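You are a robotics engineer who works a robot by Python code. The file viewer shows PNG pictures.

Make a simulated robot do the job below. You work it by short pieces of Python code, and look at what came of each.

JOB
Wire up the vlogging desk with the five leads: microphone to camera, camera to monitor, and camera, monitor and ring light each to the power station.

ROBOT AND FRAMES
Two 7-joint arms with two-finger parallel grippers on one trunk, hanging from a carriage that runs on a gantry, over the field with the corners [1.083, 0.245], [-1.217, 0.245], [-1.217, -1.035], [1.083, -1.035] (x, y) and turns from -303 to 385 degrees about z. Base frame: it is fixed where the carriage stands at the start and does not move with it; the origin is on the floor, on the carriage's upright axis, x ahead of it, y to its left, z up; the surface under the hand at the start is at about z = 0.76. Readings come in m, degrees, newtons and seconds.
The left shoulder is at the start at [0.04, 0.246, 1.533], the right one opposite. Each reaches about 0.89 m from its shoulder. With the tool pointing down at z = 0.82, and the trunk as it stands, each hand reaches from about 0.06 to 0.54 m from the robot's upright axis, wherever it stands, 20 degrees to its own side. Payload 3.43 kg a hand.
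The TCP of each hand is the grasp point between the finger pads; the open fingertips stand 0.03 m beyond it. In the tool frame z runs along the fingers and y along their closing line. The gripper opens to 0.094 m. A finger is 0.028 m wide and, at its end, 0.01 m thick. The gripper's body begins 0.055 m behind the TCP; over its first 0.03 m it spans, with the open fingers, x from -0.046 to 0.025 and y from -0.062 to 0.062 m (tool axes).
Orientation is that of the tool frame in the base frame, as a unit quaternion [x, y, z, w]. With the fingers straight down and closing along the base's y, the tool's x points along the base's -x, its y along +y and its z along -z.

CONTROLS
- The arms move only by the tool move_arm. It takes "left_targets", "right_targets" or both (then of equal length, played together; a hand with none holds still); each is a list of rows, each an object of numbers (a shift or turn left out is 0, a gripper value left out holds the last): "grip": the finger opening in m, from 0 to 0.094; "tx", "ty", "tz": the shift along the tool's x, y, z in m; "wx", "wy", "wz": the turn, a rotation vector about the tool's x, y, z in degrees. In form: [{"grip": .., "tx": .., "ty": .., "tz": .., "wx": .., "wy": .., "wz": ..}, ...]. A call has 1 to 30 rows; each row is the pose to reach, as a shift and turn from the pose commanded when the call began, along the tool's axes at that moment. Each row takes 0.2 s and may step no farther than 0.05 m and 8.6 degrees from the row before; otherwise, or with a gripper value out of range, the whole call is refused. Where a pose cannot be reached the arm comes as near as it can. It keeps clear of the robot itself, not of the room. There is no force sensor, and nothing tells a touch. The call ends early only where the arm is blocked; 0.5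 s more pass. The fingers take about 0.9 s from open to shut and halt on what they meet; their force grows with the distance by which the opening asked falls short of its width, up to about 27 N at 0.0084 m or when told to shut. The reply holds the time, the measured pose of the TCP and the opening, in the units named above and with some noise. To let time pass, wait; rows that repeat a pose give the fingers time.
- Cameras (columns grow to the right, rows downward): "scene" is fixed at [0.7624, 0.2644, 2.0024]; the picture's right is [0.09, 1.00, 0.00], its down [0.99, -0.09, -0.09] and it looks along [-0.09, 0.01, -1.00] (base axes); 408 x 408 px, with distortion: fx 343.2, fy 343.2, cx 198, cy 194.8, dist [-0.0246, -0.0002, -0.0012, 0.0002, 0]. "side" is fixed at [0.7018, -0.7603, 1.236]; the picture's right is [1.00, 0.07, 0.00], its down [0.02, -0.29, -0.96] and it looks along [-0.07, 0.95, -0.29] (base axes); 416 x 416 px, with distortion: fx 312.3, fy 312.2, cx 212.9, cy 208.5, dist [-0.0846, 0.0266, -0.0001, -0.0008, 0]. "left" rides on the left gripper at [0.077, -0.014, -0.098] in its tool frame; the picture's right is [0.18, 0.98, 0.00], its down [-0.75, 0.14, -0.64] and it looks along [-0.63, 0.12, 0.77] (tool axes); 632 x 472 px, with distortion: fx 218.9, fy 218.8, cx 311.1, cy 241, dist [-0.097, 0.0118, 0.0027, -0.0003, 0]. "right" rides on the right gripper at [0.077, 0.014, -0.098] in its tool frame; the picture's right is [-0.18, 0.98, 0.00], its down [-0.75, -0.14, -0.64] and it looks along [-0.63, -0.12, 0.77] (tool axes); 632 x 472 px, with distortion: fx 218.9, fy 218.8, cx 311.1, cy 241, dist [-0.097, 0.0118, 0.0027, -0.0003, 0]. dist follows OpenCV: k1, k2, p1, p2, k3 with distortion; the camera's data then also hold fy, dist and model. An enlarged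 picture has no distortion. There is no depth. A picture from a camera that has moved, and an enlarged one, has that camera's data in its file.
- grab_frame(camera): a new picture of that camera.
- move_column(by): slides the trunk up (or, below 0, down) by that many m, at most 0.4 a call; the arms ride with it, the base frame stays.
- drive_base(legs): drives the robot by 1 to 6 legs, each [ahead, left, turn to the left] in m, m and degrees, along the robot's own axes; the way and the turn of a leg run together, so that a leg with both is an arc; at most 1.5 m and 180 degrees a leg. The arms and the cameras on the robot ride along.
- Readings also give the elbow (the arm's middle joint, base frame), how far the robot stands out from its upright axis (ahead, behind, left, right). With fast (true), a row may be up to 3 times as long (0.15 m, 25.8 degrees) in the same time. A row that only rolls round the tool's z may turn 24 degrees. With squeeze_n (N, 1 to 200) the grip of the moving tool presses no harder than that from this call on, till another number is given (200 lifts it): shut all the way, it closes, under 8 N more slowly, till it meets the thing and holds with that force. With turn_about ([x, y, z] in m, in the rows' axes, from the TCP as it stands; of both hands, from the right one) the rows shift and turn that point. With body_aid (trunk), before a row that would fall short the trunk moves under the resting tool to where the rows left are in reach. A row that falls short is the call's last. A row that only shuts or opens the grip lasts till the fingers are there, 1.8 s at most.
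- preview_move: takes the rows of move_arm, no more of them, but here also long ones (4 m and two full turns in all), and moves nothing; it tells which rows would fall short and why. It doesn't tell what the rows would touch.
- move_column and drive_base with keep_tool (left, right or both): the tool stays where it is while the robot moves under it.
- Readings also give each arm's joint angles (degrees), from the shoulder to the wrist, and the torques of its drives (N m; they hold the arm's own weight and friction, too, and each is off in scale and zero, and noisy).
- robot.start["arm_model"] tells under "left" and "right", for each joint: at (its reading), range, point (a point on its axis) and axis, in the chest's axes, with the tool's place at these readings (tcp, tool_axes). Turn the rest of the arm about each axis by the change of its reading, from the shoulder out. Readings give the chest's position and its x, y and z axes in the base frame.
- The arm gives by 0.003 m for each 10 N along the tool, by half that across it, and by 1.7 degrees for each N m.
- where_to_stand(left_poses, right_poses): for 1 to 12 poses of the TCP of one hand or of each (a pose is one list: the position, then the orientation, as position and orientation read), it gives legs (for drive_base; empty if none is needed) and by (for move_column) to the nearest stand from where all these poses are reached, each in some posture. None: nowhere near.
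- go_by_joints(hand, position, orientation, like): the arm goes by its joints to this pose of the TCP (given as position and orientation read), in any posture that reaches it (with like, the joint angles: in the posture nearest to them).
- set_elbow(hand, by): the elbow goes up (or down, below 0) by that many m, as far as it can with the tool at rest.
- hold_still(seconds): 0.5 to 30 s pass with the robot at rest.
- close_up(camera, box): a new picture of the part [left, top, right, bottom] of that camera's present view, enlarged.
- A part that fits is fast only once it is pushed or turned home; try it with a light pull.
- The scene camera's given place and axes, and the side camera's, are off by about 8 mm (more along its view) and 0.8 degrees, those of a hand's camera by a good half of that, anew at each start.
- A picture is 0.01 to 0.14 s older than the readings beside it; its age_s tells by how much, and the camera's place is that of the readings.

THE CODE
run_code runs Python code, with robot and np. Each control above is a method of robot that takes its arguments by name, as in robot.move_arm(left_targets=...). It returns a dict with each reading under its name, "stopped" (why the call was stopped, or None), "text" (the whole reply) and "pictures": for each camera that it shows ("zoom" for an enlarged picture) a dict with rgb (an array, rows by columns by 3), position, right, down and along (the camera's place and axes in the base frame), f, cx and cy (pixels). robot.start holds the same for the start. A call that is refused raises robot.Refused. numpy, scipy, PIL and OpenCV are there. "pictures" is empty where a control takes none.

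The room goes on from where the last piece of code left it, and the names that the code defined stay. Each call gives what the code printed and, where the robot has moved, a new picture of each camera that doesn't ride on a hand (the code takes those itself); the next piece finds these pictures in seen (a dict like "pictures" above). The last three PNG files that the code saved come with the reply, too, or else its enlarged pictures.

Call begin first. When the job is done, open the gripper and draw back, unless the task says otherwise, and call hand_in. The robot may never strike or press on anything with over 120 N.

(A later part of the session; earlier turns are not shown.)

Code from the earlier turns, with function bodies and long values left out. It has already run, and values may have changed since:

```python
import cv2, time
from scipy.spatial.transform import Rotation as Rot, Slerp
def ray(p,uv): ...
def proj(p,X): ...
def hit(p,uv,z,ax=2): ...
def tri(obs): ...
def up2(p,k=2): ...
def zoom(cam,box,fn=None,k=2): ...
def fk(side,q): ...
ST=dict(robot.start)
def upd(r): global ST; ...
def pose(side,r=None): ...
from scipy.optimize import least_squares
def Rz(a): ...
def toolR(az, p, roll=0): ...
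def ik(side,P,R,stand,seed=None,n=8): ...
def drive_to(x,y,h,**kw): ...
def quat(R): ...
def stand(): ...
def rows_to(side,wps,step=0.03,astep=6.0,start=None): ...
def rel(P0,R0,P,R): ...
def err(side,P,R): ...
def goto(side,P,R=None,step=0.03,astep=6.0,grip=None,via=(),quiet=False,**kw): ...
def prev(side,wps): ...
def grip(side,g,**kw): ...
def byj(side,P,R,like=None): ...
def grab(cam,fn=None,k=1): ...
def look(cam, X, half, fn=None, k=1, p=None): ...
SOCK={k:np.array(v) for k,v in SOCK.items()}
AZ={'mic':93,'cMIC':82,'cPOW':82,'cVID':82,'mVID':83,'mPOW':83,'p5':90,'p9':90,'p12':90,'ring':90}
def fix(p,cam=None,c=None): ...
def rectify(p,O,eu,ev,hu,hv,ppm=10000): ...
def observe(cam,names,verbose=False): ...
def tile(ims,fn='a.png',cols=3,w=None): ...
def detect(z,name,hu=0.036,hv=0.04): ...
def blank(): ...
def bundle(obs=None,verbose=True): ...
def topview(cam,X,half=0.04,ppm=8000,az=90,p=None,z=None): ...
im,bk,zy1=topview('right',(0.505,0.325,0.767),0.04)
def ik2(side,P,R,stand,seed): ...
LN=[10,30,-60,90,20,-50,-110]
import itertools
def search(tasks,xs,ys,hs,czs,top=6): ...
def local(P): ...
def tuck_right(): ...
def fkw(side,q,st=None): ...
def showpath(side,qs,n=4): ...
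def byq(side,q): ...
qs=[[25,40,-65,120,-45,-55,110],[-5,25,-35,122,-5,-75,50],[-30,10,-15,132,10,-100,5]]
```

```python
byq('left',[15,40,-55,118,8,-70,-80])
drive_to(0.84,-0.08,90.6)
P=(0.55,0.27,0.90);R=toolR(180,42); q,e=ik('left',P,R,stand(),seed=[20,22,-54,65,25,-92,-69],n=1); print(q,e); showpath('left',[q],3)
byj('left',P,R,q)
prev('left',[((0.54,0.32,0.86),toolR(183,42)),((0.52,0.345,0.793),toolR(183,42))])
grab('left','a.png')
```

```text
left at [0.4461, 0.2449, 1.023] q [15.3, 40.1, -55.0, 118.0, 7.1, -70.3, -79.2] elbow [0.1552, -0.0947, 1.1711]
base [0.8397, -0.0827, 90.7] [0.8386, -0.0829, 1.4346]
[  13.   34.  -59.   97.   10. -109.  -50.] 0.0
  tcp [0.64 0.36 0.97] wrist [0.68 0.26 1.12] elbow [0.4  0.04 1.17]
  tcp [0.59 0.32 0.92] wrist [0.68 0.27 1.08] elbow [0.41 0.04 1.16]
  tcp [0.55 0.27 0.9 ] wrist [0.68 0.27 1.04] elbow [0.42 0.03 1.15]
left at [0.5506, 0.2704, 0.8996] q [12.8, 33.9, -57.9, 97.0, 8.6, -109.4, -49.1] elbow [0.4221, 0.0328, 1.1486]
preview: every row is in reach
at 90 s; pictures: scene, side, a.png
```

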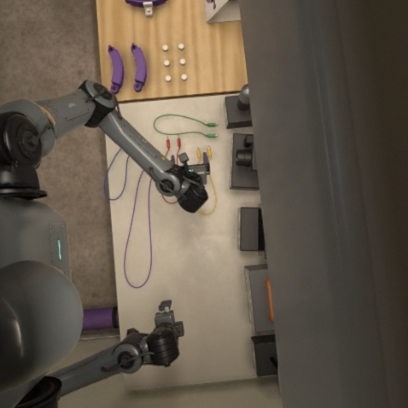

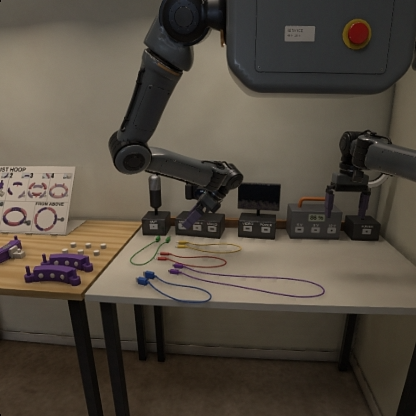

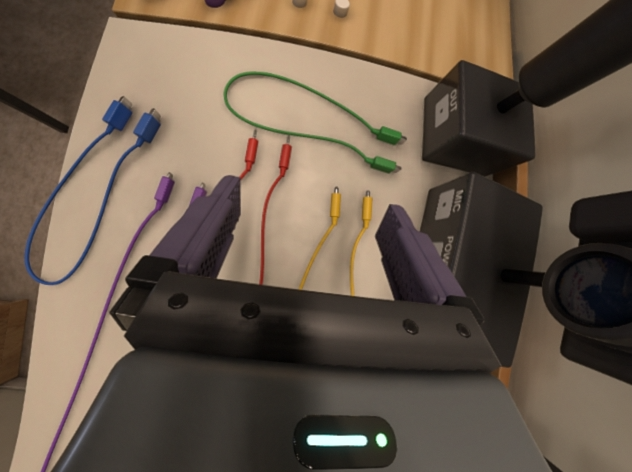

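```python
HUE={'yellow':(22,9),'red':(1,9),'green':(62,22),'blue':(109,12),'purple':(140,13)}
def cmask(rgb,col):
    h=cv2.cvtColor(cv2.GaussianBlur(rgb,(0,0),0.7),cv2.COLOR_RGB2HSV).astype(int); h0,dh=HUE[col]
    d=np.abs((h[...,0]-h0+90)%180-90); smin={'yellow':150,'red':140,'green':100,'blue':95,'purple':105}[col]
    return ((d<=dh)&(h[...,1]>smin)&(h[...,2]>28)).astype('u1')
def fmask(rgb):
    h=cv2.cvtColor(cv2.GaussianBlur(rgb,(0,0),1.0),cv2.COLOR_RGB2HSV).astype(int)
    return ((h[...,0]>115)&(h[...,0]<176)&(h[...,1]<105)&(h[...,1]>15)).astype('u1')
PL={'yellow':dict(kind='cyl',L=0.028,w=0.0115,t=0.0115,Lt=0.009,tw=0.0055,tt=0.0055),
    'red':dict(kind='cyl',L=0.028,w=0.011,t=0.011,Lt=0.014,tw=0.0035,tt=0.0035),
    'green':dict(kind='box',L=0.028,w=0.018,t=0.011,Lt=0.011,tw=0.012,tt=0.0045),
    'blue':dict(kind='box',L=0.028,w=0.021,t=0.012,Lt=0.009,tw=0.014,tt=0.0045),
    'purple':dict(kind='box',L=0.028,w=0.014,t=0.010,Lt=0.007,tw=0.0084,tt=0.0026)}
TH=np.linspace(0,2*np.pi,40,endpoint=False)
def ring(x,r): return np.stack([np.full(len(TH),x),r*np.cos(TH),r*np.sin(TH)],1)
_d=np.array([d for d in itertools.product([-1,-.5,0,.5,1],repeat=3) if max(map(abs,d))==1]); _d=_d/np.linalg.norm(_d,axis=1)[:,None]
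def rbox(x0,x1,w,t,e):
    c=np.array([(x0+x1)/2,0,0]); h=np.array([(x1-x0)/2-e,w/2-e,t/2-e])
    return np.concatenate([c+h*s+e*_d[(_d*s>=0).all(1)] for s in map(np.array,itertools.product([-1,1],repeat=3))])
def parts(m):
    L,e=m['L'],0.0008
    if m['kind']=='cyl':
        r=m['w']/2; body=np.concatenate([ring(0,r-e),ring(-.3*e,r-.3*e),ring(-e,r),ring(-L+e,r),ring(-L+.3*e,r-.3*e),ring(-L,r-e)])
        rt=m['tw']/2; tip=np.concatenate([ring(0,rt),ring(m['Lt']-0.002,rt),ring(m['Lt'],rt*.5)])
    else:
        body=rbox(-L,0,m['w'],m['t'],m.get('e',0.0012))
        tip=np.array([[x,sy*(m['tw']/2-c),sz*(m['tt']/2-c)] for x,c in[(0,0),(m['Lt']-.002,0),(m['Lt'],.0008)] for sy in(-1,1) for sz in(-1,1)])
    boot=np.concatenate([ring(-L,m.get('rb',0.0038)),ring(-L-m.get('Lb',0.010),m.get('rb2',0.0026))])
    return body,boot,tip
def hull(p,X):
    uv=proj(p,X).astype('f8'); i=cv2.convexHull(uv.astype('f4'),returnPoints=False)[:,0]; return uv[i]
def sdist(H,U):
    A=H; B=np.roll(H,-1,0); E=B-A; l=np.linalg.norm(E,axis=1); k=l>1e-6; A,E,l=A[k],E[k],l[k]
    N=np.stack([E[:,1],-E[:,0]],1)/l[:,None]
    if ((H.mean(0)-A)*N).sum(1).mean()>0: N=-N
    return (U@N.T-(A*N).sum(1)).max(1)
def edgepts(z,col):
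    m=cv2.morphologyEx(cmask(z['rgb'],col),cv2.MORPH_CLOSE,np.ones((3,3),'u1'))
    cs,_=cv2.findContours(m,cv2.RETR_EXTERNAL,cv2.CHAIN_APPROX_NONE); cs=[c for c in cs if len(c)>40]
    U=np.concatenate(cs)[:,0]; f=cv2.morphologyEx(fmask(z['rgb']),cv2.MORPH_OPEN,np.ones((7,7),'u1')); f=cv2.dilate(f,np.ones((9,9),'u1'))
    H,W=m.shape; k=(f[U[:,1],U[:,0]]==0)&(U[:,0]>1)&(U[:,1]>1)&(U[:,0]<W-2)&(U[:,1]<H-2)
    return U[k][::2].astype(float)
def plugR(az,pitch=0,roll=0): return Rot.from_euler('ZYX',[az,-pitch,roll],degrees=True).as_matrix()
def fitplug(col,zs,x0,free,dims=(),gates=(8,3,1.2,0.7),verbose=True):
    # x0=[x,y,z,az,pitch,roll] of the body's front face centre
    m=dict(PL[col]); x=np.array(x0,float); ps=[fix(z) for z in zs]; Us=[edgepts(z,col) for z in zs]
    sc=[((x[:3]-p['position'])@p['along'])/p['f']*1000 for p in ps]; free=list(free)
    def unpack(v):
        y=x.copy(); y[free]=v[:len(free)]*np.array([1e-3]*3+[1]*3)[free]; mm=dict(m)
        for i,d in enumerate(dims): mm[d]=v[len(free)+i]*1e-3
        return y,mm
    def dist(v,Us):
        y,mm=unpack(v); R=plugR(*y[3:]); b,bo,_=parts(mm); out=[]
        for p,U,s in zip(ps,Us,sc):
            db=sdist(hull(p,b@R.T+y[:3]),U); do=sdist(hull(p,bo@R.T+y[:3]),U)
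            out.append(((np.minimum(db,do)+0.5)*s,np.where(db<=do,1.0,0.4)))
        return out
    v=np.r_[(x/np.array([1e-3]*3+[1]*3))[free],[m[d]*1e3 for d in dims]]
    for g in gates:
        sel=[U[np.abs(d[0])<g] for U,d in zip(Us,dist(v,Us))]
        s=least_squares(lambda w:np.concatenate([d*k for d,k in dist(v+w-1,sel)]),np.ones(len(v)),loss='cauchy',f_scale=g/4,diff_step=0.02,max_nfev=30); v=v+s.x-1
    y,mm=unpack(v)
    if verbose: print(col,'fit',y[:3].round(4),y[3:].round(1),{d:round(mm[d]*1e3,2) for d in dims},'rms',round(float(np.sqrt(np.mean(s.fun**2))),3),[len(u) for u in sel])
    return y,mm
def overlay(z,col,y,m=None,pts=()):
    p=fix(z); im=z['rgb'].copy(); R=plugR(*y[3:])
    for X in parts(m or PL[col]): cv2.polylines(im,[(hull(p,X@R.T+y[:3])*16).astype('i4')],True,(0,255,255),1,cv2.LINE_AA,4)
    for X in pts: cv2.drawMarker(im,tuple(int(round(a)) for a in proj(p,X)[0]),(255,0,255),cv2.MARKER_CROSS,12,1)
    return im
def sockchk(cam,names):
    p=grab(cam); out={}
    for n in names:
        z=look(cam,SOCK[n],0.04,p=p); d,im=detect(z,n)
        if d is None: print(n,'not seen'); continue
        o,dd=ray(fix(z),d[0]); v=SOCK[n]-o; print(n,'ray misses by mm',((dd*(v@dd)-v)*1000).round(1),d[1])
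sockchk('left',['mic','cMIC'])
za=look('left',(0.505,0.325,0.767),0.045)
goto('left',(0.55,0.33,0.84),toolR(183,42),grip=0.05)
zb=look('left',(0.505,0.345,0.767),0.035)
yA,m=fitplug('yellow',[za,zb],[0.489,0.347,0.766,184,0,0],[0,1,2,3],dims=('L','w'))
fitplug('yellow',[zb],yA,[0,1,2,3])
tile([overlay(za,'yellow',yA,m),overlay(zb,'yellow',yA,m)])
```

```text
mic not seen
cMIC ray misses by mm [-0.5 -1.5 -1. ] ((50, 47), (347, 247), (-2.8, 4.9))
left at [0.5488, 0.3303, 0.8403] err mm [-1.2  0.3  0.3] deg [ 0.2 -0.   0. ] gap 0.0505 q [18.4, 23.2, -55.2, 73.8, 7.3, -99.0, -50.3]
yellow fit [0.4822 0.3466 0.7642] [183.7   0.    0. ] {'L': np.float64(28.47), 'w': np.float64(12.32)} rms 0.209 [208, 285]
yellow fit [0.4864 0.3448 0.7747] [183.6   0.    0. ] {} rms 0.18 [281]
at 91 s; pictures: scene, side, a.png
```

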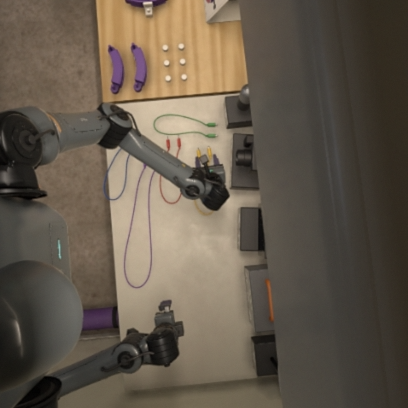

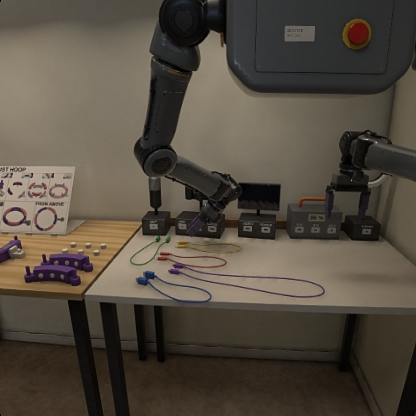

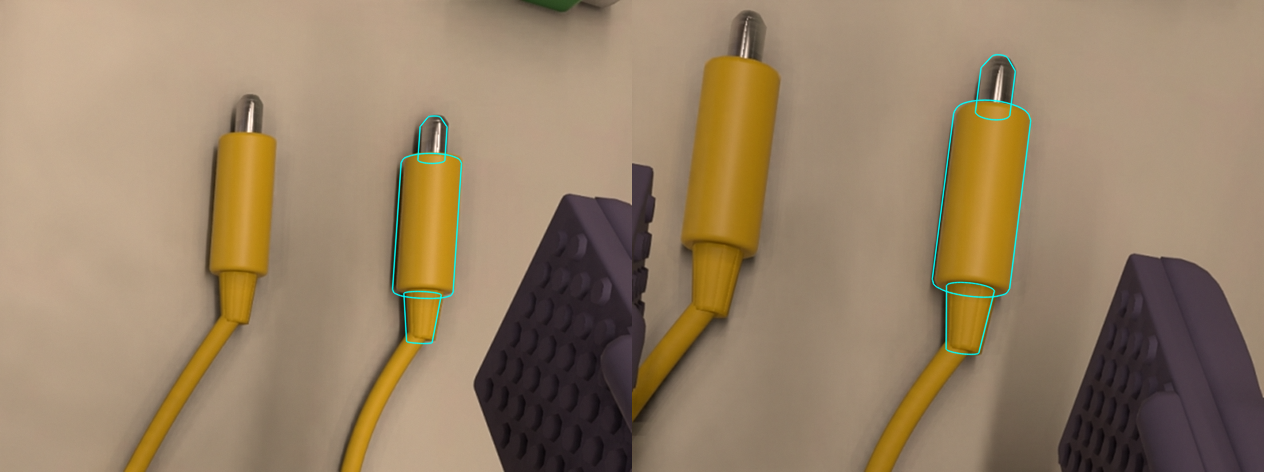

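```python
CH={'yellow':((.5,.5,-1),58),'red':((1,-.7,-.3),58),'green':((-.6,1,-.4),16),'blue':((-1,0,1),22),'purple':((.4,-1,.6),26)}
def cmask(rgb,col):
    g=cv2.GaussianBlur(rgb.astype('f4'),(0,0),0.7); w,th=CH[col]
    h=cv2.cvtColor(g.astype('u1'),cv2.COLOR_RGB2HSV).astype(int); h0,dh=HUE[col]; d=np.abs((h[...,0]-h0+90)%180-90)
    return ((g@np.array(w,'f4')>th)&(d<=dh+5)).astype('u1')
yA,m=fitplug('yellow',[za,zb],yA,[0,1,2,3],dims=('L','w','rb','rb2'))
yB,m2=fitplug('yellow',[za,zb],[0.4855,0.307,0.766,184,0,0],[0,1,2,3],dims=('L','w'))
yB2,m2=fitplug('yellow',[zy1,zb],[0.4855,0.307,0.766,184,0,0],[0,1,2,3],dims=('L','w'))
yB2,m2=fitplug('yellow',[zy1,za,zb],[0.4855,0.307,0.766,184,0,0],[0,1,2,3,4],dims=('L','w'))
tile([overlay(za,'yellow',yA,m),overlay(zb,'yellow',yA,m)])
```

```text
Traceback (most recent call last):
  File "code24", line 7, in <module>
    yA,m=fitplug('yellow',[za,zb],yA,[0,1,2,3],dims=('L','w','rb','rb2'))
         ~~~~~~~^^^^^^^^^^^^^^^^^^^^^^^^^^^^^^^^^^^^^^^^^^^^^^^^^^^^^^^^^
  File "code23", line 59, in fitplug
    v=np.r_[(x/np.array([1e-3]*3+[1]*3))[free],[m[d]*1e3 for d in dims]]
                                                ~^^^
KeyError: 'rb'
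at 91 s; pictures: none, as the robot has not moved
```

```python
for c in PL: PL[c].update(rb=0.0038,rb2=0.0026,Lb=0.010)
yA,m=fitplug('yellow',[za,zb],yA,[0,1,2,3],dims=('L','w','rb','rb2'))
yB,m2=fitplug('yellow',[za,zb],[0.4855,0.307,0.766,184,0,0],[0,1,2,3],dims=('L','w'))
yB2,m2=fitplug('yellow',[zy1,zb],[0.4855,0.307,0.766,184,0,0],[0,1,2,3],dims=('L','w'))
yB2,m2=fitplug('yellow',[zy1,za,zb],[0.4855,0.307,0.766,184,0,0],[0,1,2,3,4],dims=('L','w'))
tile([overlay(za,'yellow',yA,m),overlay(zb,'yellow',yA,m)])
```

```text
yellow fit [0.4826 0.3466 0.7657] [183.7   0.    0. ] {'L': np.float64(27.98), 'w': np.float64(11.76), 'rb': np.float64(3.87), 'rb2': np.float64(2.8)} rms 0.154 [219, 285]
yellow fit [0.4856 0.3067 0.7661] [183.8   0.    0. ] {'L': np.float64(27.98), 'w': np.float64(11.74)} rms 0.148 [221, 290]
yellow fit [0.493  0.3074 0.7927] [183.8   0.    0. ] {'L': np.float64(25.71), 'w': np.float64(10.18)} rms 0.146 [241, 254]
yellow fit [0.4852 0.3067 0.7659] [183.8  -0.6   0. ] {'L': np.float64(28.41), 'w': np.float64(11.74)} rms 0.168 [44, 221, 290]
at 91 s; pictures: a.png
```

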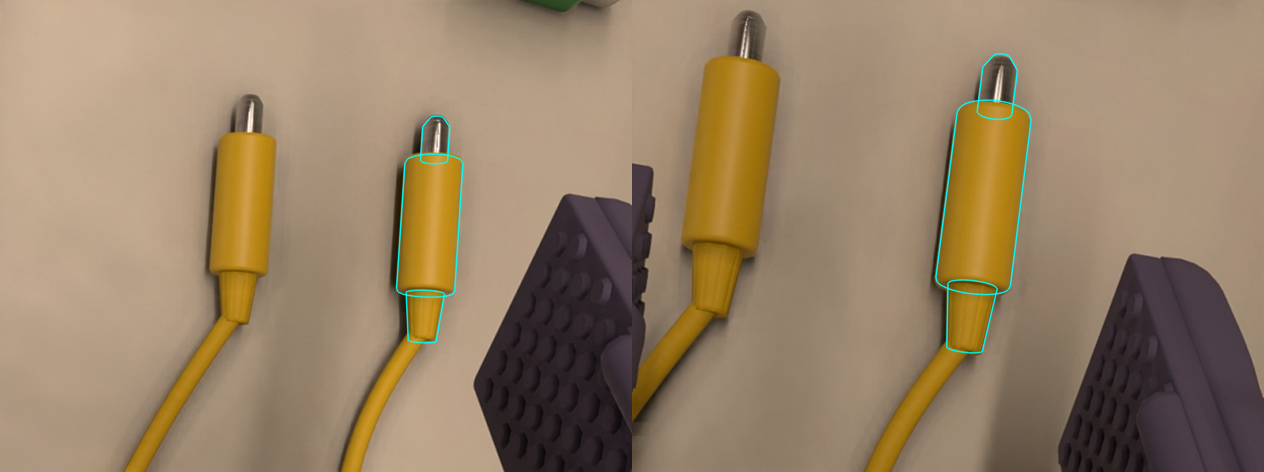

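```python
PL['yellow'].update(w=0.01176,t=0.01176,rb2=0.0028)
TAB=0.760
def graspPose(y,p=42,back=0.0015,clear=0.0012):
    R=toolR(y[3],p); a=Rz(y[3])[:,0]; s,c=np.sin(np.radians(p)),np.cos(np.radians(p))
    P=np.array(y[:3])-a*(0.03*s+0.014*c+back); P[2]=TAB+clear+0.03*c+0.014*s
    return P,R
def fingerpts(side,g=None):
    P,R=pose(side); g=g or ST[side+'_finger_gap']
    return [P+R@[x,s*g/2,0.03] for x in(0.014,-0.014) for s in(-1,1)]
def nudge(side,d=(0,0,0),w=(0,0,0),n=None,about=None,grip=None,hold=0,**kw):
    # shift d (m) and turn w (deg) in base axes, from the commanded pose
    P0,R0=pose(side); d=np.array(d,float); w=np.array(w,float)
    n=n or max(1,int(np.ceil(max(np.linalg.norm(d)/0.01,np.linalg.norm(w)/4)))); rows=[]
    for i in range(1,n+1):
        Q=Rot.from_rotvec(w*i/n,degrees=True).as_matrix(); c=P0 if about is None else np.array(about)
        rows.append(rel(P0,R0,c+Q@(P0-c)+d*i/n,Q@R0))
        if grip is not None: rows[-1]['grip']=float(grip)
    rows+=[rows[-1]]*hold
    r=upd(robot.move_arm(**{side+'_targets':rows},**kw)); return (pose(side)[0]-P0)*1000
Pg,Rg=graspPose(yA)
goto('left',Pg+[0,0,0.012],Rg,grip=0.026,step=0.015)
zc=look('left',yA[:3]+[0.012,0,0.005],0.032)
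y1,_=fitplug('yellow',[zc],yA,[0,1,3]); fitplug('yellow',[zc],yA,[0,1,2,3])
print(ST['left_joint torques'])
tile([overlay(zc,'yellow',y1,pts=fingerpts('left')),grab('left')['rgb']])
```

```text
left at [0.5153, 0.3494, 0.8044] err mm [ 0.7  0.7 -0.5] deg [ 0.1 -0.1  0.3] gap 0.0263 q [20.2, 20.6, -52.7, 61.4, 6.0, -90.3, -51.1]
yellow fit [0.4818 0.3485 0.7657] [183.8   0.    0. ] {} rms 0.118 [365]
yellow fit [0.4824 0.3483 0.768 ] [183.7   0.    0. ] {} rms 0.053 [368]
[14.34, 2.58, 3.96, 5.99, 0.6, -0.44, 0.04]
at 92 s; pictures: scene, side, a.png
```

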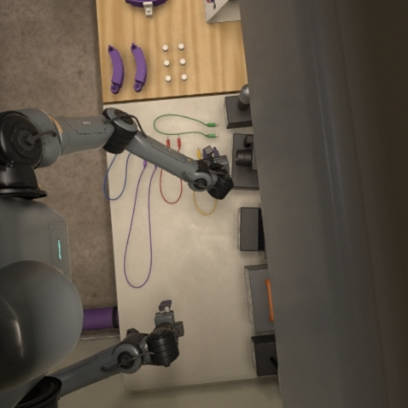

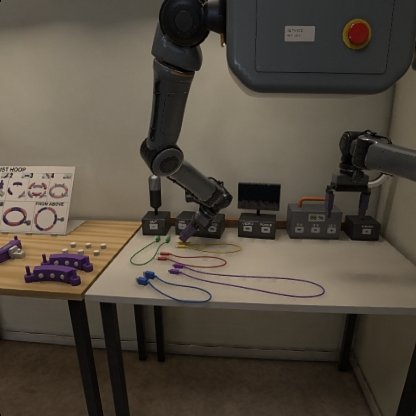

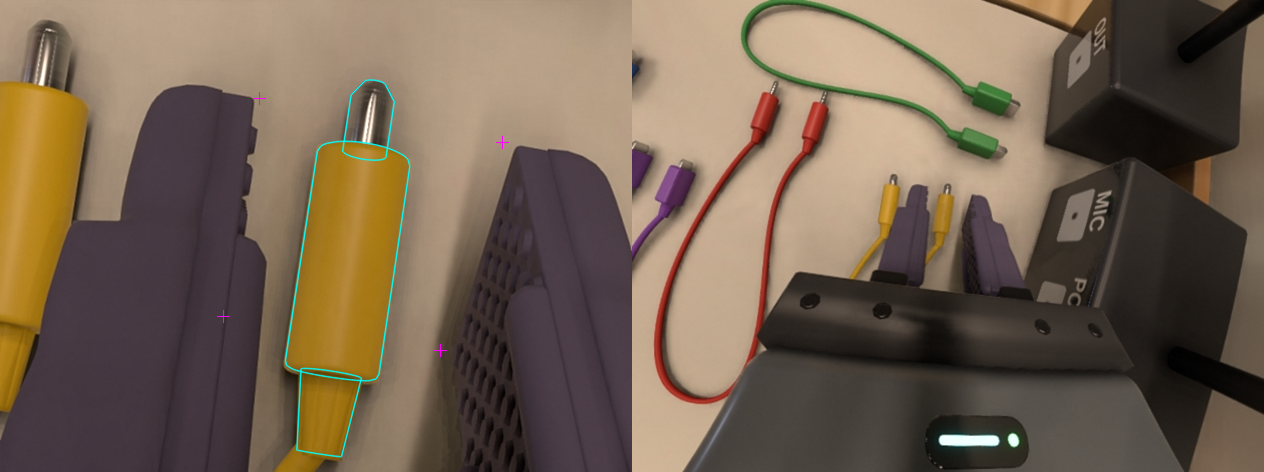

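```python
def intool(side,y):
    P,R=pose(side); return R.T@(np.array(y[:3])-P)*1000
Pg,Rg=graspPose(y1); P,_=pose('left')
print(nudge('left',Pg+[0,0,0.004]-P))
yy=y1.copy()
for i in range(7):
    z=look('left',yy[:3]+[0.012,0,0.005],0.032); yy,_=fitplug('yellow',[z],yy,[0,1,2,3],gates=(3,1.2,0.7),verbose=False)
    P,_=pose('left'); print(P,'plug',yy[:4].round(4),'above plug',round((P[2]-yy[2])*1000,2),ST['left_joint torques'])
    if i<6: nudge('left',(0,0,-0.001))
blank()
```

```text
[-1.7 -1.4 -6.9]
[0.5136 0.348  0.7975] plug [  0.4811   0.3476   0.7667 183.7778] above plug 30.81 [15.04, 1.92, 4.26, 5.76, 0.5, -0.35, 0.0]
[0.5139 0.3477 0.7962] plug [  0.4825   0.3476   0.7662 183.6533] above plug 30.01 [14.97, 1.83, 3.69, 5.49, 0.55, -0.34, 0.06]
[0.5141 0.3485 0.7956] plug [  0.4823   0.3459   0.7656 183.6591] above plug 29.98 [15.4, 1.41, 3.72, 5.61, 0.54, -0.32, 0.04]
[0.5143 0.3484 0.7948] plug [  0.4816   0.3477   0.7662 183.708 ] above plug 28.56 [14.6, 2.09, 4.14, 5.58, 0.54, -0.45, -0.01]
[0.5143 0.3483 0.794 ] plug [  0.4813   0.347    0.7659 183.7614] above plug 28.09 [15.41, 1.3, 3.47, 5.56, 0.52, -0.37, 0.01]
[0.5138 0.3496 0.7924] plug [  0.4823   0.3465   0.7659 183.7262] above plug 26.53 [15.63, 1.76, 3.56, 5.22, 0.56, -0.4, 0.07]
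[0.5138 0.3498 0.7919] plug [  0.4822   0.3465   0.7658 183.7267] above plug 26.08 [15.17, 1.32, 3.7, 5.25, 0.47, -0.23, 0.07]
at 95 s; pictures: scene, side, a.png
```

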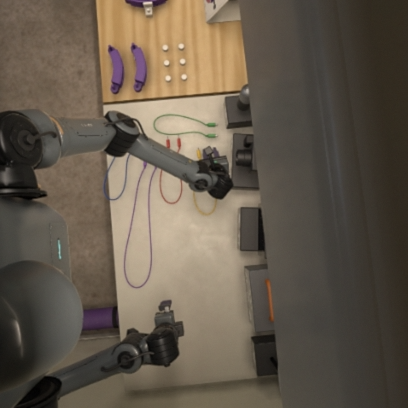

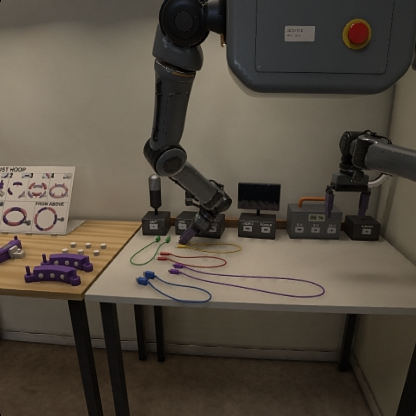

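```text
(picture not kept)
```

```python
Pg,Rg=graspPose(yy); P,_=pose('left'); d=Pg-P; d[2]=0.001; print(d*1000); nudge('left',d)
z=look('left',yy[:3]+[0.012,0,0.005],0.032); yy,_=fitplug('yellow',[z],yy,[0,1,2,3,4],gates=(3,1.2,0.7)); print('in tool',intool('left',yy))
print('gap',grip('left',0.0))
z=look('left',yy[:3]+[0.012,0,0.005],0.032); yy,_=fitplug('yellow',[z],yy,[0,1,2,3,4],gates=(3,1.2,0.7)); print('in tool',intool('left',yy))
i1=overlay(z,'yellow',yy)
nudge('left',(0,0,0.03)); yy[2]+=0.03
z=look('left',yy[:3]+[0.012,0,0.005],0.032); yy,_=fitplug('yellow',[z],yy,[0,1,2,3,4],gates=(3,1.2,0.7)); print('in tool',intool('left',yy),ST['left_finger_gap'])
tile([i1,overlay(z,'yellow',yy)])
```

```text
[ 0.3514 -1.1959  1.    ]
yellow fit [0.4824 0.3468 0.7662] [184.1   3.1   0. ] {} rms 0.044 [380]
in tool [ 6.4917  1.3578 42.816 ]
gap 0.0108
yellow fit [0.4822 0.3455 0.7661] [184.    3.3   0. ] {} rms 0.089 [196]
in tool [ 6.7025  0.0833 43.0208]
yellow fit [0.4819 0.3447 0.7958] [183.6   4.3   0. ] {} rms 0.131 [198]
in tool [ 6.6163  0.0823 41.906 ] 0.0108
at 98 s; pictures: scene, side, a.png
```

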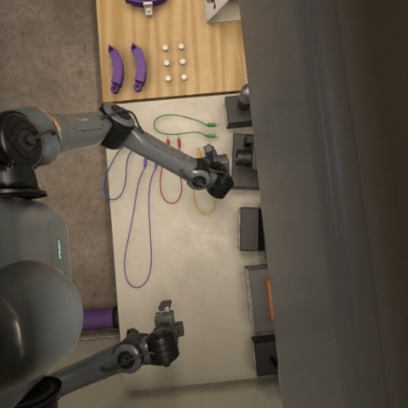

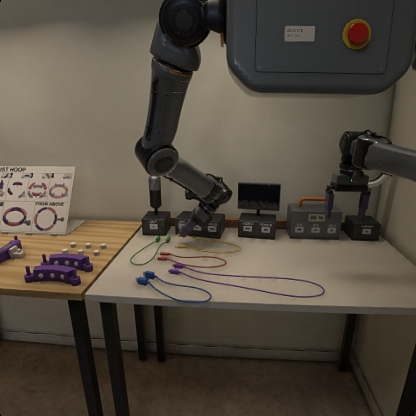

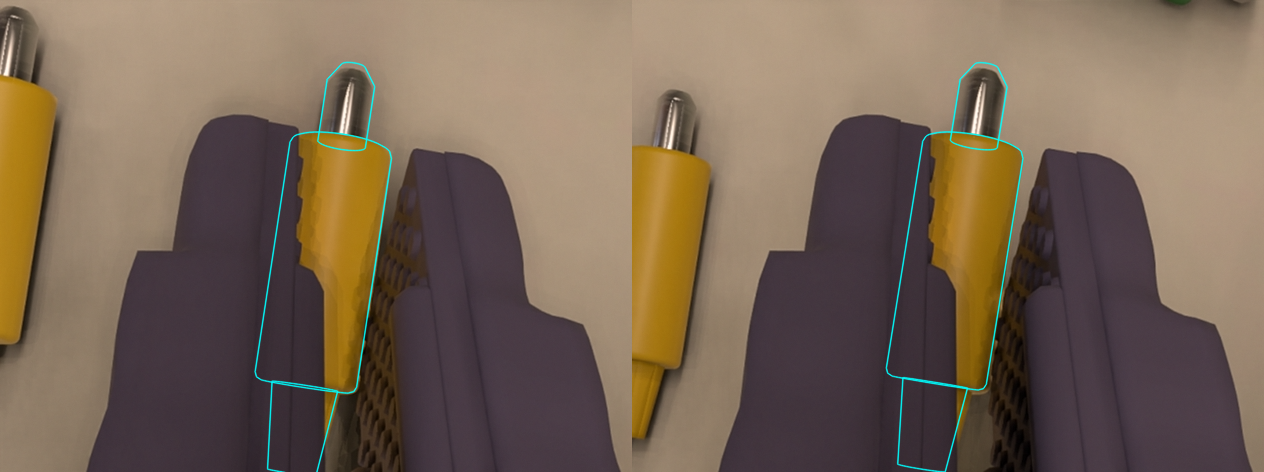

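```python
HELD=dict(col='yellow',t=np.array([6.65,0.08,42.95])*1e-3,p=42.0)
goto('left',(0.56,0.31,0.87),toolR(175,42),step=0.02)
goto('left',(0.72,0.24,0.87),toolR(125,42),step=0.02,astep=5)
goto('right',local((0.22,-0.17,-0.42)),toolR(-70,0))
r=upd(robot.drive_base(legs=[[0,0,-35],[0.07,-0.01,0]])); print(ST['robot x, y, heading'],ST['left_position'],ST['right_position'],ST['right_elbow'],ST['left_finger_gap'])
print(ik2('left',(1.2215,0.395,0.829),toolR(90,42),stand(),LN))
grab('left','a.png')
```

```text
left at [0.5593, 0.3113, 0.8687] err mm [-0.7  1.3 -1.3] deg [-0.4 -0.1 -0.2] gap 0.0108 q [16.8, 29.1, -58.6, 86.3, 4.0, -102.2, -50.3]
left at [0.7197, 0.2398, 0.8711] err mm [-0.3 -0.2  1.1] deg [-0.1  0.2 -0.1] gap 0.0108 q [36.2, 26.0, -103.2, 99.4, -11.4, -96.0, -38.6]
right at [1.021, 0.1547, 0.9897] err mm [ 14.8  15.3 -25.1] deg [ 0.4  0.6 -9.9] gap 0.094 q [-30.5, 12.4, -17.9, 135.3, 6.9, -102.0, 5.4]
[0.8871, -0.0315, 55.8] [0.9744, 0.3017, 0.8726] [1.1712, 0.0609, 0.9904] [1.0832, -0.2893, 1.1307] 0.0108
(array([ 40., -23., -86.,  14.,  -0., -59., -67.]), 2.95, array([0.95, 0.21, 1.21]), 0)
at 105 s; pictures: scene, side, a.png
```

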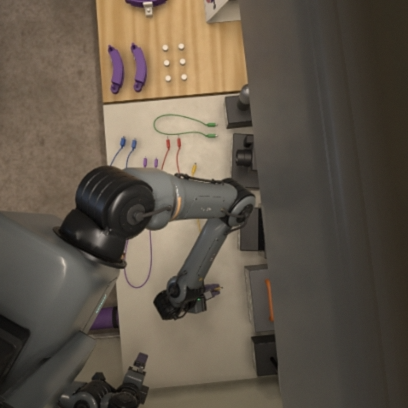

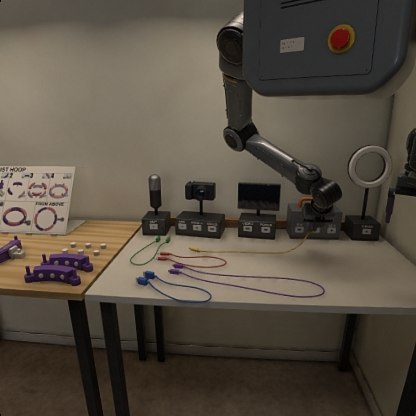

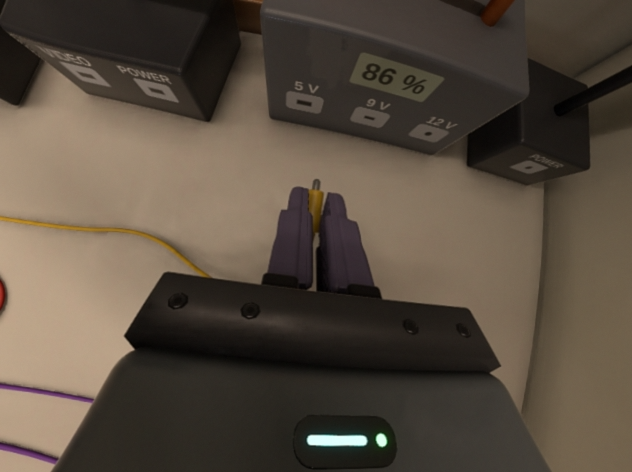

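```python
goto('left',(1.08,0.31,0.87),toolR(90,42),step=0.02)
upd(robot.move_column(by=-0.07,keep_tool='left')); print(ST['left_position'],ST['left_elbow'],ST['right_position'],stand())
prev('left',[((1.2215,0.34,0.83),toolR(90,42)),((1.2215,0.40,0.829),toolR(90,42))])
goto('left',(1.16,0.31,0.86),toolR(90,42),step=0.02)
observe('left',['p5','p9','p12','ring'],True)
goto('left',(1.2215,0.345,0.83),toolR(90,42),step=0.02)
observe('left',['p9','p12','ring'],True)
print(ST['left_elbow'])
z=look('left',SOCK['ring']+[0,-0.02,0],0.055,'b.png'); grab('left','a.png')
```

```text
left at [1.0777, 0.3091, 0.8707] err mm [-2.3 -0.9  0.7] deg [-0.2  0.1  0.3] gap 0.0108 q [35.1, 12.3, -93.6, 82.8, -13.6, -92.8, -45.4]
[1.078, 0.3094, 0.8711] [0.7546, 0.3306, 1.086] [1.1701, 0.0618, 0.9205] (0.8855, -0.0303, 55.8, 1.3642)
preview: every row is in reach
left at [1.1607, 0.3111, 0.8576] err mm [ 0.7  1.1 -2.4] deg [-0.1  0.1  0.1] gap 0.0108 q [36.6, 2.7, -84.3, 77.0, -15.2, -96.7, -53.4]
left ['p5((142, 64), (348, 246), (-3.9, 3.7))', 'p9((102, 43), (345, 244), (-3.6, 3.8))', 'p12((73, 73), (342, 243), (-1.9, 3.6))', 'ring((71, 69), (340, 242), (0.6, 3.6))']
left at [1.2213, 0.3462, 0.8323] err mm [-0.2  1.2  2.3] deg [-0.1 -0.2 -0.3] gap 0.0108 q [41.2, -8.2, -84.8, 53.7, -14.3, -83.7, -55.1]
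left ['p9:-', 'p12((71, 68), (342, 242), (-4.2, 4.1))', 'ring((69, 67), (334, 238), (-0.7, 4.3))']
[0.8926, 0.2767, 1.1173]
at 111 s; pictures: scene, side, b.png, a.png
```

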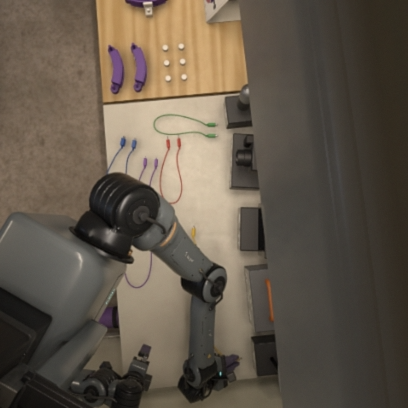

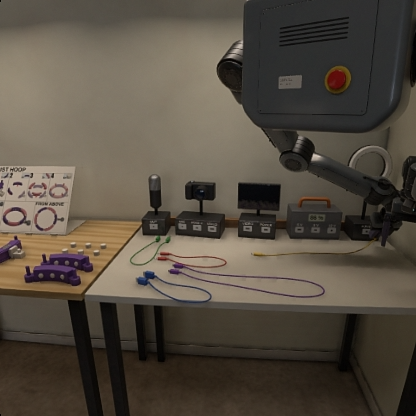

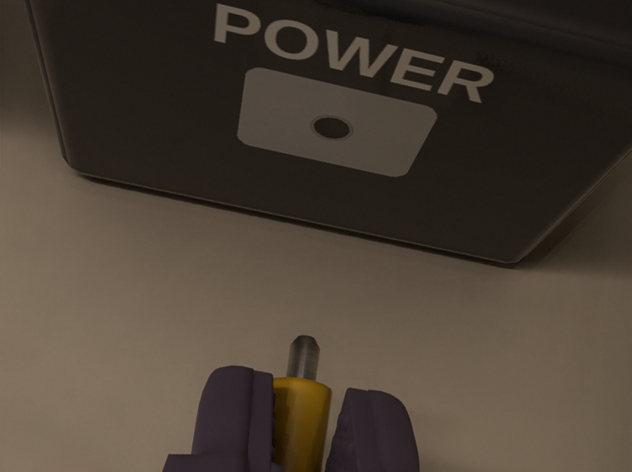

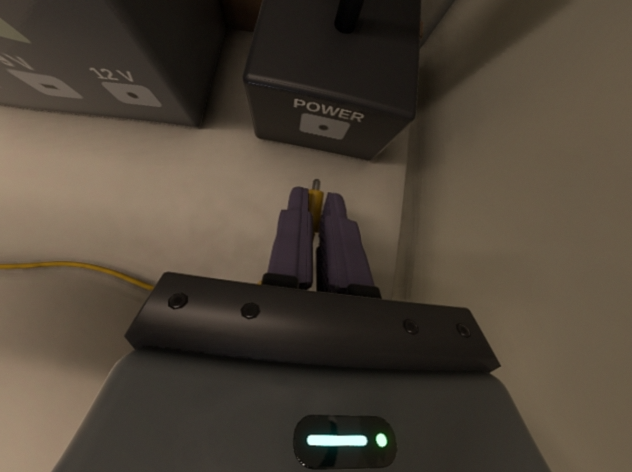

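```python
from scipy.ndimage import map_coordinates
PW,PH=0.034,0.024
def fitplate(z,name,fixz=None,fixaz=None,verbose=True,skip=None):
    p=fix(z); g=cv2.GaussianBlur(z['rgb'].astype('f4').mean(2),(0,0),0.8); x=np.r_[SOCK[name],AZ[name]]
    d,_=detect(z,name)
    if d is not None: x[:3]=hit(p,d[0],SOCK[name][2])
    uv=[(s,sg*PH/2,0,sg) for sg in(-1,1) for s in np.linspace(-PW/2+.004,PW/2-.004,24)]+[(sg*PW/2,s,sg,0) for sg in(-1,1) for s in np.linspace(-PH/2+.004,PH/2-.004,16)]
    uv=np.array(uv); sat=z['rgb'].astype('f4'); sat=(sat.max(2)-sat.min(2))/(sat.max(2)+1)
    def axes(x): a=np.radians(x[3]); return np.array([np.sin(a),-np.cos(a),0]),np.array([0,0,1.]),np.array([np.cos(a),np.sin(a),0])
    for rng in (0.003,0.0015,0.001):
        eu,ev,n=axes(x); s=np.linspace(-rng,rng,61); E=[];K=[]
        for k,(u,v,du,dv) in enumerate(uv):
            X=x[:3]+np.outer(u+du*s,eu)+np.outer(v+dv*s,ev); q=proj(p,X)
            if q.min()<2 or q[:,0].max()>g.shape[1]-3 or q[:,1].max()>g.shape[0]-3: continue
            I=map_coordinates(g,[q[:,1],q[:,0]],order=1); G=-np.gradient(I); i=int(G.argmax()); hi=I[:6].mean(); lo=I[max(i,1):min(i+20,61)].min()
            if hi<lo*1.35 or i<4 or i>56: continue
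            w=np.clip(G[max(i-8,0):i+9]-0.4*G[i],0,None); j=(w*np.arange(61)[max(i-8,0):i+9]).sum()/w.sum()
            E.append([np.interp(j,np.arange(61),q[:,0]),np.interp(j,np.arange(61),q[:,1])]);K.append(k)
        Dr=np.array([ray(p,e)[1] for e in E]); o=p['position']; U=uv[K]
        def res(w):
            y=w*[1e-3,1e-3,1e-3,1]; eu,ev,n=axes(y); X=o+Dr*(((y[:3]-o)@n)/(Dr@n))[:,None]-y[:3]
            r=((X@eu-U[:,0])*U[:,2]+(X@ev-U[:,1])*U[:,3]*abs(Dr@n))*1000
            ex=[]
            if fixz is not None: ex.append((y[2]-fixz)*3000)
            if fixaz is not None: ex.append((y[3]-fixaz)*3)
            return r,ex
        def rr(w):
            r,ex=res(w); c=max(rng*100,0.08); return np.r_[np.sign(r)*c*np.sqrt(np.log1p((r/c)**2)),ex]
        sol=least_squares(rr,x/[1e-3,1e-3,1e-3,1],x_scale=1.0); x=sol.x*[1e-3,1e-3,1e-3,1]
    r=res(sol.x)[0]
    if verbose: print(name,'plate',x[:3].round(4),'az',round(x[3],1),'n',int((abs(r)<0.1).sum()),'med',round(float(np.median(abs(r))),3))
    return x
p=grab('left')
for n in ['ring','ring','p12']:
    z=look('left',SOCK[n],0.03,p=p); x=fitplate(z,n)
for i in range(5):
    nudge('left',(0,0.004,0)); z=look('left',SOCK['ring'],0.03); x=fitplate(z,'ring'); print('   ',ST['left_position'],'rel',((x[:3]-pose('left')[0])*1000).round(2))
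blank()
```

```text
ring plate [1.2193 0.4289 0.8018] az 89.6 n 80 med 0.008
ring plate [1.2193 0.4289 0.8018] az 89.6 n 80 med 0.008
p12 plate [1.081  0.431  0.8009] az 90.2 n 77 med 0.014
ring plate [1.22  0.429 0.802] az 89.5 n 80 med 0.012
    [1.2191, 0.3494, 0.8308] rel [  0.94  79.56 -28.75]
ring plate [1.2193 0.4274 0.802 ] az 89.5 n 80 med 0.011
    [1.2209, 0.3536, 0.8319] rel [ -1.56  73.8  -29.86]
ring plate [1.2188 0.4276 0.8017] az 89.7 n 80 med 0.007
    [1.2206, 0.3568, 0.8305] rel [ -1.79  70.8  -28.79]
ring plate [1.22   0.4273 0.8023] az 89.6 n 80 med 0.007
    [1.2219, 0.3619, 0.8313] rel [ -1.94  65.37 -29.04]
ring plate [1.221  0.4275 0.8013] az 89.5 n 80 med 0.011
    [1.2202, 0.3653, 0.8312] rel [  0.82  62.19 -29.9 ]
at 116 s; pictures: scene, side, a.png
```

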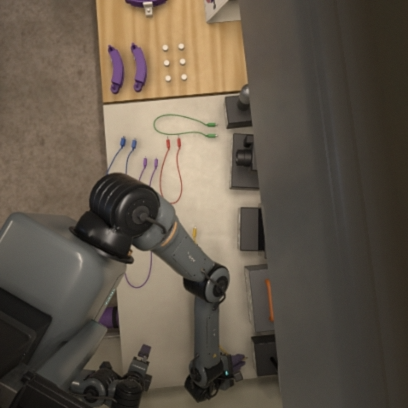

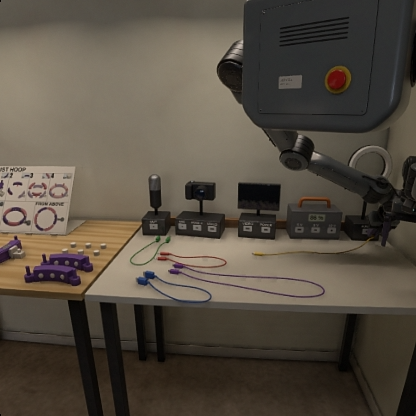

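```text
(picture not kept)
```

```python
SOCK['ring']=np.array([1.2198,0.4278,0.8019]); AZ['ring']=89.6
def meas(side,name,verbose=False):
    z=look(side,SOCK[name],0.03); x=fitplate(z,name,fixaz=AZ[name],verbose=verbose); P,R=pose(side)
    f=P+R@HELD['t']; a=Rz(AZ[name]); d=a.T@(x[:3]-f)*1000
    return np.array([-d[1],d[0],d[2]]),z,x   # socket from plug's front face: right, ahead, up (mm)
def orient(side,name): return err(side,np.zeros(3),toolR(AZ[name],HELD['p']))[1]
def rep(tag):
    d,z,x=meas('left','ring'); print(tag,d.round(2),orient('left','ring').round(2),ST['left_position'],ST['left_joint angles'],ST['chest position'])
rep('now')
upd(robot.hold_still(seconds=1)); rep('hold')
for i in range(3): nudge('left'); rep('zero')
for d in [(1,0,0),(1,0,0),(-1,0,0),(-1,0,0),(0,0,-1),(0,0,-1),(0,1,0),(0,1,0)]:
    nudge('left',np.array(d)*1e-3); rep(str(d))
blank()
```

```text
now [ 0.26 28.65 -2.43] [-0.05 -0.24  0.13] [1.2202, 0.3653, 0.8312] [42.2, -7.6, -84.0, 52.2, -14.8, -81.7, -55.8] [0.8855, -0.0302, 1.3641]
hold [ 0.23 28.92 -2.45] [-0.05 -0.24  0.13] [1.2202, 0.3651, 0.8312] [42.2, -7.6, -84.1, 52.2, -14.8, -81.7, -55.8] [0.8855, -0.0304, 1.3641]
zero [ 0.22 28.92 -2.37] [-0.05 -0.24  0.13] [1.2202, 0.3651, 0.8312] [42.2, -7.6, -84.1, 52.2, -14.8, -81.7, -55.8] [0.8855, -0.0304, 1.3641]
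zero [ 0.23 28.92 -2.47] [-0.05 -0.24  0.13] [1.2202, 0.3651, 0.8312] [42.2, -7.6, -84.1, 52.2, -14.8, -81.7, -55.8] [0.8855, -0.0304, 1.3641]
zero [ 0.24 28.91 -2.44] [-0.05 -0.24  0.13] [1.2202, 0.3651, 0.8312] [42.2, -7.6, -84.1, 52.2, -14.8, -81.7, -55.8] [0.8855, -0.0304, 1.3641]
(1, 0, 0) [-3.21 29.86 -2.22] [-0.05 -0.24  0.13] [1.2227, 0.365, 0.8311] [42.2, -7.9, -84.1, 51.9, -14.7, -81.6, -55.9] [0.8856, -0.0304, 1.3641]
(1, 0, 0) [-2.9  31.17 -0.84] [-0.05 -0.24  0.13] [1.2229, 0.3641, 0.8309] [42.3, -8.1, -84.1, 51.5, -14.7, -81.4, -55.9] [0.8856, -0.0304, 1.3641]
(-1, 0, 0) [-2.9  28.22 -1.68] [-0.05 -0.24  0.13] [1.222, 0.3657, 0.8313] [42.3, -7.8, -84.1, 51.9, -14.7, -81.6, -55.8] [0.8854, -0.0303, 1.3641]
(-1, 0, 0) [-2.49 28.   -1.95] [-0.05 -0.24  0.13] [1.2205, 0.3665, 0.8311] [42.2, -7.6, -84.1, 52.2, -14.8, -81.7, -55.8] [0.8854, -0.0303, 1.3641]
(0, 0, -1) [-0.8  28.12 -0.  ] [-0.05 -0.24  0.13] [1.2206, 0.366, 0.8295] [42.2, -7.7, -84.2, 52.0, -14.7, -81.5, -55.7] [0.8855, -0.0304, 1.3641]
(0, 0, -1) [-2.12 28.11  0.42] [-0.05 -0.24  0.13] [1.2205, 0.3656, 0.8288] [42.2, -7.8, -84.3, 51.7, -14.6, -81.3, -55.7] [0.8855, -0.0304, 1.3641]
(0, 1, 0) [-2.44 28.7   1.15] [-0.05 -0.24  0.13] [1.2213, 0.3661, 0.8296] [42.2, -7.8, -84.3, 51.6, -14.6, -81.2, -55.8] [0.8855, -0.0303, 1.3641]
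(0, 1, 0) [-3.44 28.16  2.28] [-0.05 -0.24  0.13] [1.2211, 0.3664, 0.8285] [42.3, -7.8, -84.2, 51.4, -14.7, -81.1, -55.8] [0.8855, -0.0303, 1.3641]
at 123 s; pictures: scene, side, a.png
```

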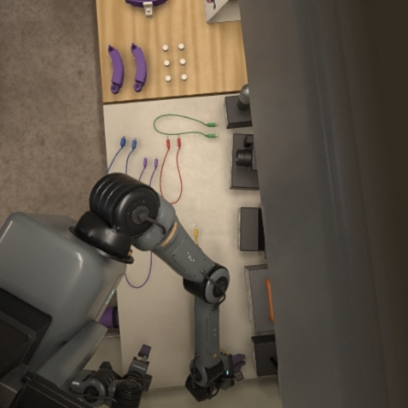

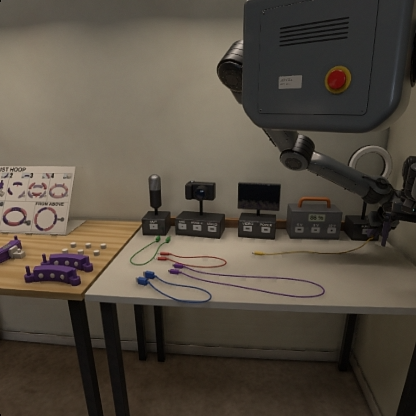

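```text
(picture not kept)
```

```python
def mount(side):
    p=grab(side); P,R=pose(side); C=np.stack([p['right'],p['down'],p['along']],1)
    return R.T@(p['position']-P),R.T@C
for d in [(0,0,0),(1,0,0),(-1,0,0),(0,-1,0),(0,0,1)]:
    nudge('left',np.array(d)*1e-3); t,C=mount('left'); z=look('left',SOCK['ring'],0.03); x=fitplate(z,'ring',fixaz=89.6,verbose=False)
    print(d,(t*1000).round(2),C[:,2],'socket from camera',((x[:3]-z['position'])*1000).round(2),z['position']-grab('left')['position'])
blank()
```

```text
(0, 0, 0) [ 78.85 -16.94 -97.43] [-0.6315  0.1206  0.7659] socket from camera [  14.47   68.17 -150.4 ] [0. 0. 0.]
(1, 0, 0) [ 76.73 -14.33 -97.3 ] [-0.6324  0.1193  0.7654] socket from camera [  13.34   68.02 -150.46] [0. 0. 0.]
(-1, 0, 0) [ 76.68 -13.44 -97.08] [-0.6316  0.1183  0.7661] socket from camera [  14.07   68.15 -150.55] [0. 0. 0.]
(0, -1, 0) [ 77.55 -14.84 -96.57] [-0.6312  0.1181  0.7666] socket from camera [  14.02   69.28 -150.52] [0. 0. 0.]
(0, 0, 1) [ 75.83 -15.04 -97.05] [-0.6318  0.1201  0.7657] socket from camera [  14.34   69.46 -151.46] [0. 0. 0.]
at 126 s; pictures: scene, side, a.png
```

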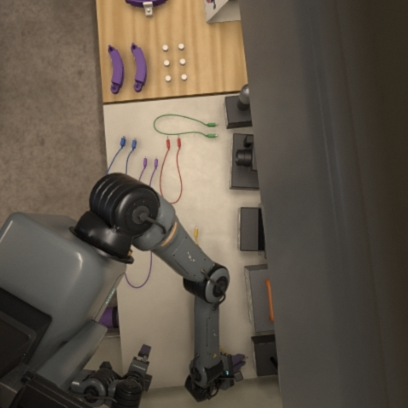

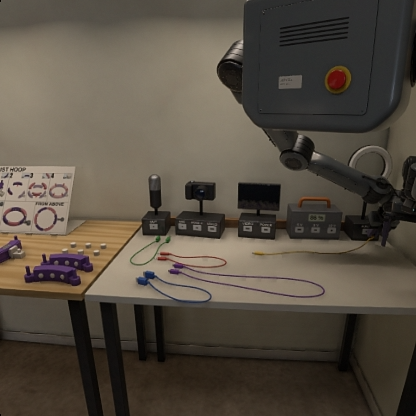

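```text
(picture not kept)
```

```python
def _mnt(s):
    al=np.array([-np.sin(np.radians(40))*np.cos(np.radians(10.7)),s*np.sin(np.radians(40))*np.sin(np.radians(10.7)),np.cos(np.radians(40))])
    ri=np.array([s*np.sin(np.radians(10.7)),np.cos(np.radians(10.7)),0]); return np.array([0.077,-s*0.0144,-0.0975]),np.stack([ri,np.cross(al,ri),al],1)
MNT={'left':_mnt(1),'right':_mnt(-1)}
def ctool(z):
    t,Cm=MNT[z['cam']]; C=np.stack([z['right'],z['down'],z['along']],1); U,_,Vt=np.linalg.svd(C); R=U@Vt@Cm.T
    return z['position']-R@t,R
def lookhand(side,t=None,half=0.03):
    p=grab(side); p['cam']=side; P,R=ctool(p); t=HELD['t'] if t is None else t
    return look(side,P+R@t,half,p=p)
def heldpose(z,t=None):
    P,R=ctool(z); Rp=R@toolR(0,HELD['p']).T; e=Rot.from_matrix(Rp).as_euler('ZYX',degrees=True)
    return np.r_[P+R@(HELD['t'] if t is None else t),e[0],-e[1],e[2]]
def inhand(z,y):
    P,R=ctool(z); t=R.T@(y[:3]-P); return t,(toolR(0,HELD['p'])@t*1000).round(2)
z=lookhand('left',HELD['t']+[-0.005,0,-0.008]); y0=heldpose(z)
y,_=fitplug('yellow',[z],y0,[0,1,2],gates=(3,1.2,0.7)); print(inhand(z,y))
y0[2]=ctool(z)[0][2]-0.0267
y,_=fitplug('yellow',[z],y0,[0,1],gates=(3,1.2,0.7)); print(inhand(z,y))
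tile([overlay(z,'yellow',y)])
```

```text
yellow fit [1.2251 0.4092 0.7672] [89.6 -0.1 -0.3] {} rms 0.253 [77]
(array([-0.0097,  0.0038,  0.0755]), array([ 43.3 ,  -3.82, -62.57]))
yellow fit [1.2198 0.3986 0.8031] [89.6 -0.1 -0.3] {} rms 0.27 [69]
(array([ 0.0064, -0.0012,  0.0417]), array([ 32.65,   1.24, -26.66]))
at 126 s; pictures: a.png
```

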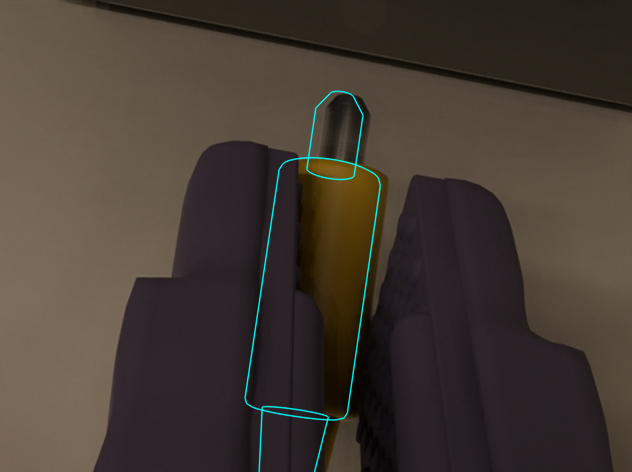

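```python
RT={'yellow':0.52,'red':0.50,'green':0.2,'blue':0.3,'purple':0.31}
def chroma(rgb,col): g=cv2.GaussianBlur(rgb.astype('f4'),(0,0),0.8); return g@np.array(CH[col][0],'f4'),g
def cmask(rgb,col):
    c,g=chroma(rgb,col); h=cv2.cvtColor(g.astype('u1'),cv2.COLOR_RGB2HSV).astype(int); h0,dh=HUE[col]; d=np.abs((h[...,0]-h0+90)%180-90)
    return ((c/(g.max(2)+8)>RT[col])&(d<=dh+5)).astype('u1')
def edgepts(z,col):
    m=cv2.morphologyEx(cv2.morphologyEx(cmask(z['rgb'],col),cv2.MORPH_OPEN,np.ones((3,3),'u1')),cv2.MORPH_CLOSE,np.ones((3,3),'u1'))
    cs,_=cv2.findContours(m,cv2.RETR_EXTERNAL,cv2.CHAIN_APPROX_NONE); cs=[c for c in cs if len(c)>40]
    U=np.concatenate(cs)[:,0]; f=cv2.morphologyEx(fmask(z['rgb'])&(1-m),cv2.MORPH_OPEN,np.ones((7,7),'u1')); f=cv2.dilate(f,np.ones((9,9),'u1'))
    H,W=m.shape; k=(f[U[:,1],U[:,0]]==0)&(U[:,0]>5)&(U[:,1]>5)&(U[:,0]<W-6)&(U[:,1]<H-6); U=U[k][::2]
    ms=cv2.GaussianBlur(m.astype('f4'),(0,0),2.5); gy,gx=np.gradient(ms); N=-np.stack([gx[U[:,1],U[:,0]],gy[U[:,1],U[:,0]]],1); N/=np.linalg.norm(N,axis=1)[:,None]+1e-9
    c,_=chroma(z['rgb'],col); s=np.arange(-5,5.01,0.5); Q=U[:,None,:]+N[:,None,:]*s[None,:,None]
    G=-np.gradient(map_coordinates(c,[Q[...,1],Q[...,0]],order=1),axis=1); w=np.clip(G-0.6*G.max(1)[:,None],0,None)+1e-9
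    off=(w*s).sum(1)/w.sum(1)
    return U+N*(off-0.5)[:,None]
fitplug('yellow',[za,zb],yA,[0,1,3],dims=('L','w','rb','rb2'))
_,m=fitplug('yellow',[zb,zc],yA,[0,1,3],dims=('L','w','rb','rb2'))
for zz in (za,zb,zc,zy1): fitplug('yellow',[zz],yA if zz is not zy1 else yB,[0,1,3],dims=('L','w','rb','rb2'))
y,_=fitplug('yellow',[z],y0,[0,1],gates=(3,1.2,0.5)); print(inhand(z,y))
im=overlay(z,'yellow',y)
for u in edgepts(z,'yellow'): im[int(round(u[1])),int(round(u[0]))]=(255,0,0)
tile([im])
```

```text
yellow fit [0.4828 0.3465 0.7657] [183.7   0.    0. ] {'L': np.float64(28.15), 'w': np.float64(11.63), 'rb': np.float64(3.76), 'rb2': np.float64(2.7)} rms 0.144 [216, 284]
yellow fit [0.4819 0.3484 0.7657] [183.7   0.    0. ] {'L': np.float64(28.32), 'w': np.float64(11.91), 'rb': np.float64(3.96), 'rb2': np.float64(2.83)} rms 0.115 [30, 367]
yellow fit [0.4823 0.3464 0.7657] [183.8   0.    0. ] {'L': np.float64(27.8), 'w': np.float64(11.55), 'rb': np.float64(3.79), 'rb2': np.float64(2.64)} rms 0.069 [221]
yellow fit [0.4828 0.3465 0.7657] [183.7   0.    0. ] {'L': np.float64(28.14), 'w': np.float64(11.69), 'rb': np.float64(3.87), 'rb2': np.float64(2.73)} rms 0.051 [284]
yellow fit [0.4819 0.3484 0.7657] [183.7   0.    0. ] {'L': np.float64(28.31), 'w': np.float64(11.91), 'rb': np.float64(3.96), 'rb2': np.float64(2.81)} rms 0.039 [364]
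yellow fit [0.485  0.3079 0.7661] [184.   0.   0.] {'L': np.float64(28.06), 'w': np.float64(11.68), 'rb': np.float64(3.91), 'rb2': np.float64(2.71)} rms 0.057 [256]
yellow fit [1.2208 0.3987 0.8031] [89.6 -0.1 -0.3] {} rms 0.199 [162]
(array([ 0.0065, -0.0002,  0.0417]), array([ 32.73,   0.22, -26.67]))
at 126 s; pictures: a.png
```

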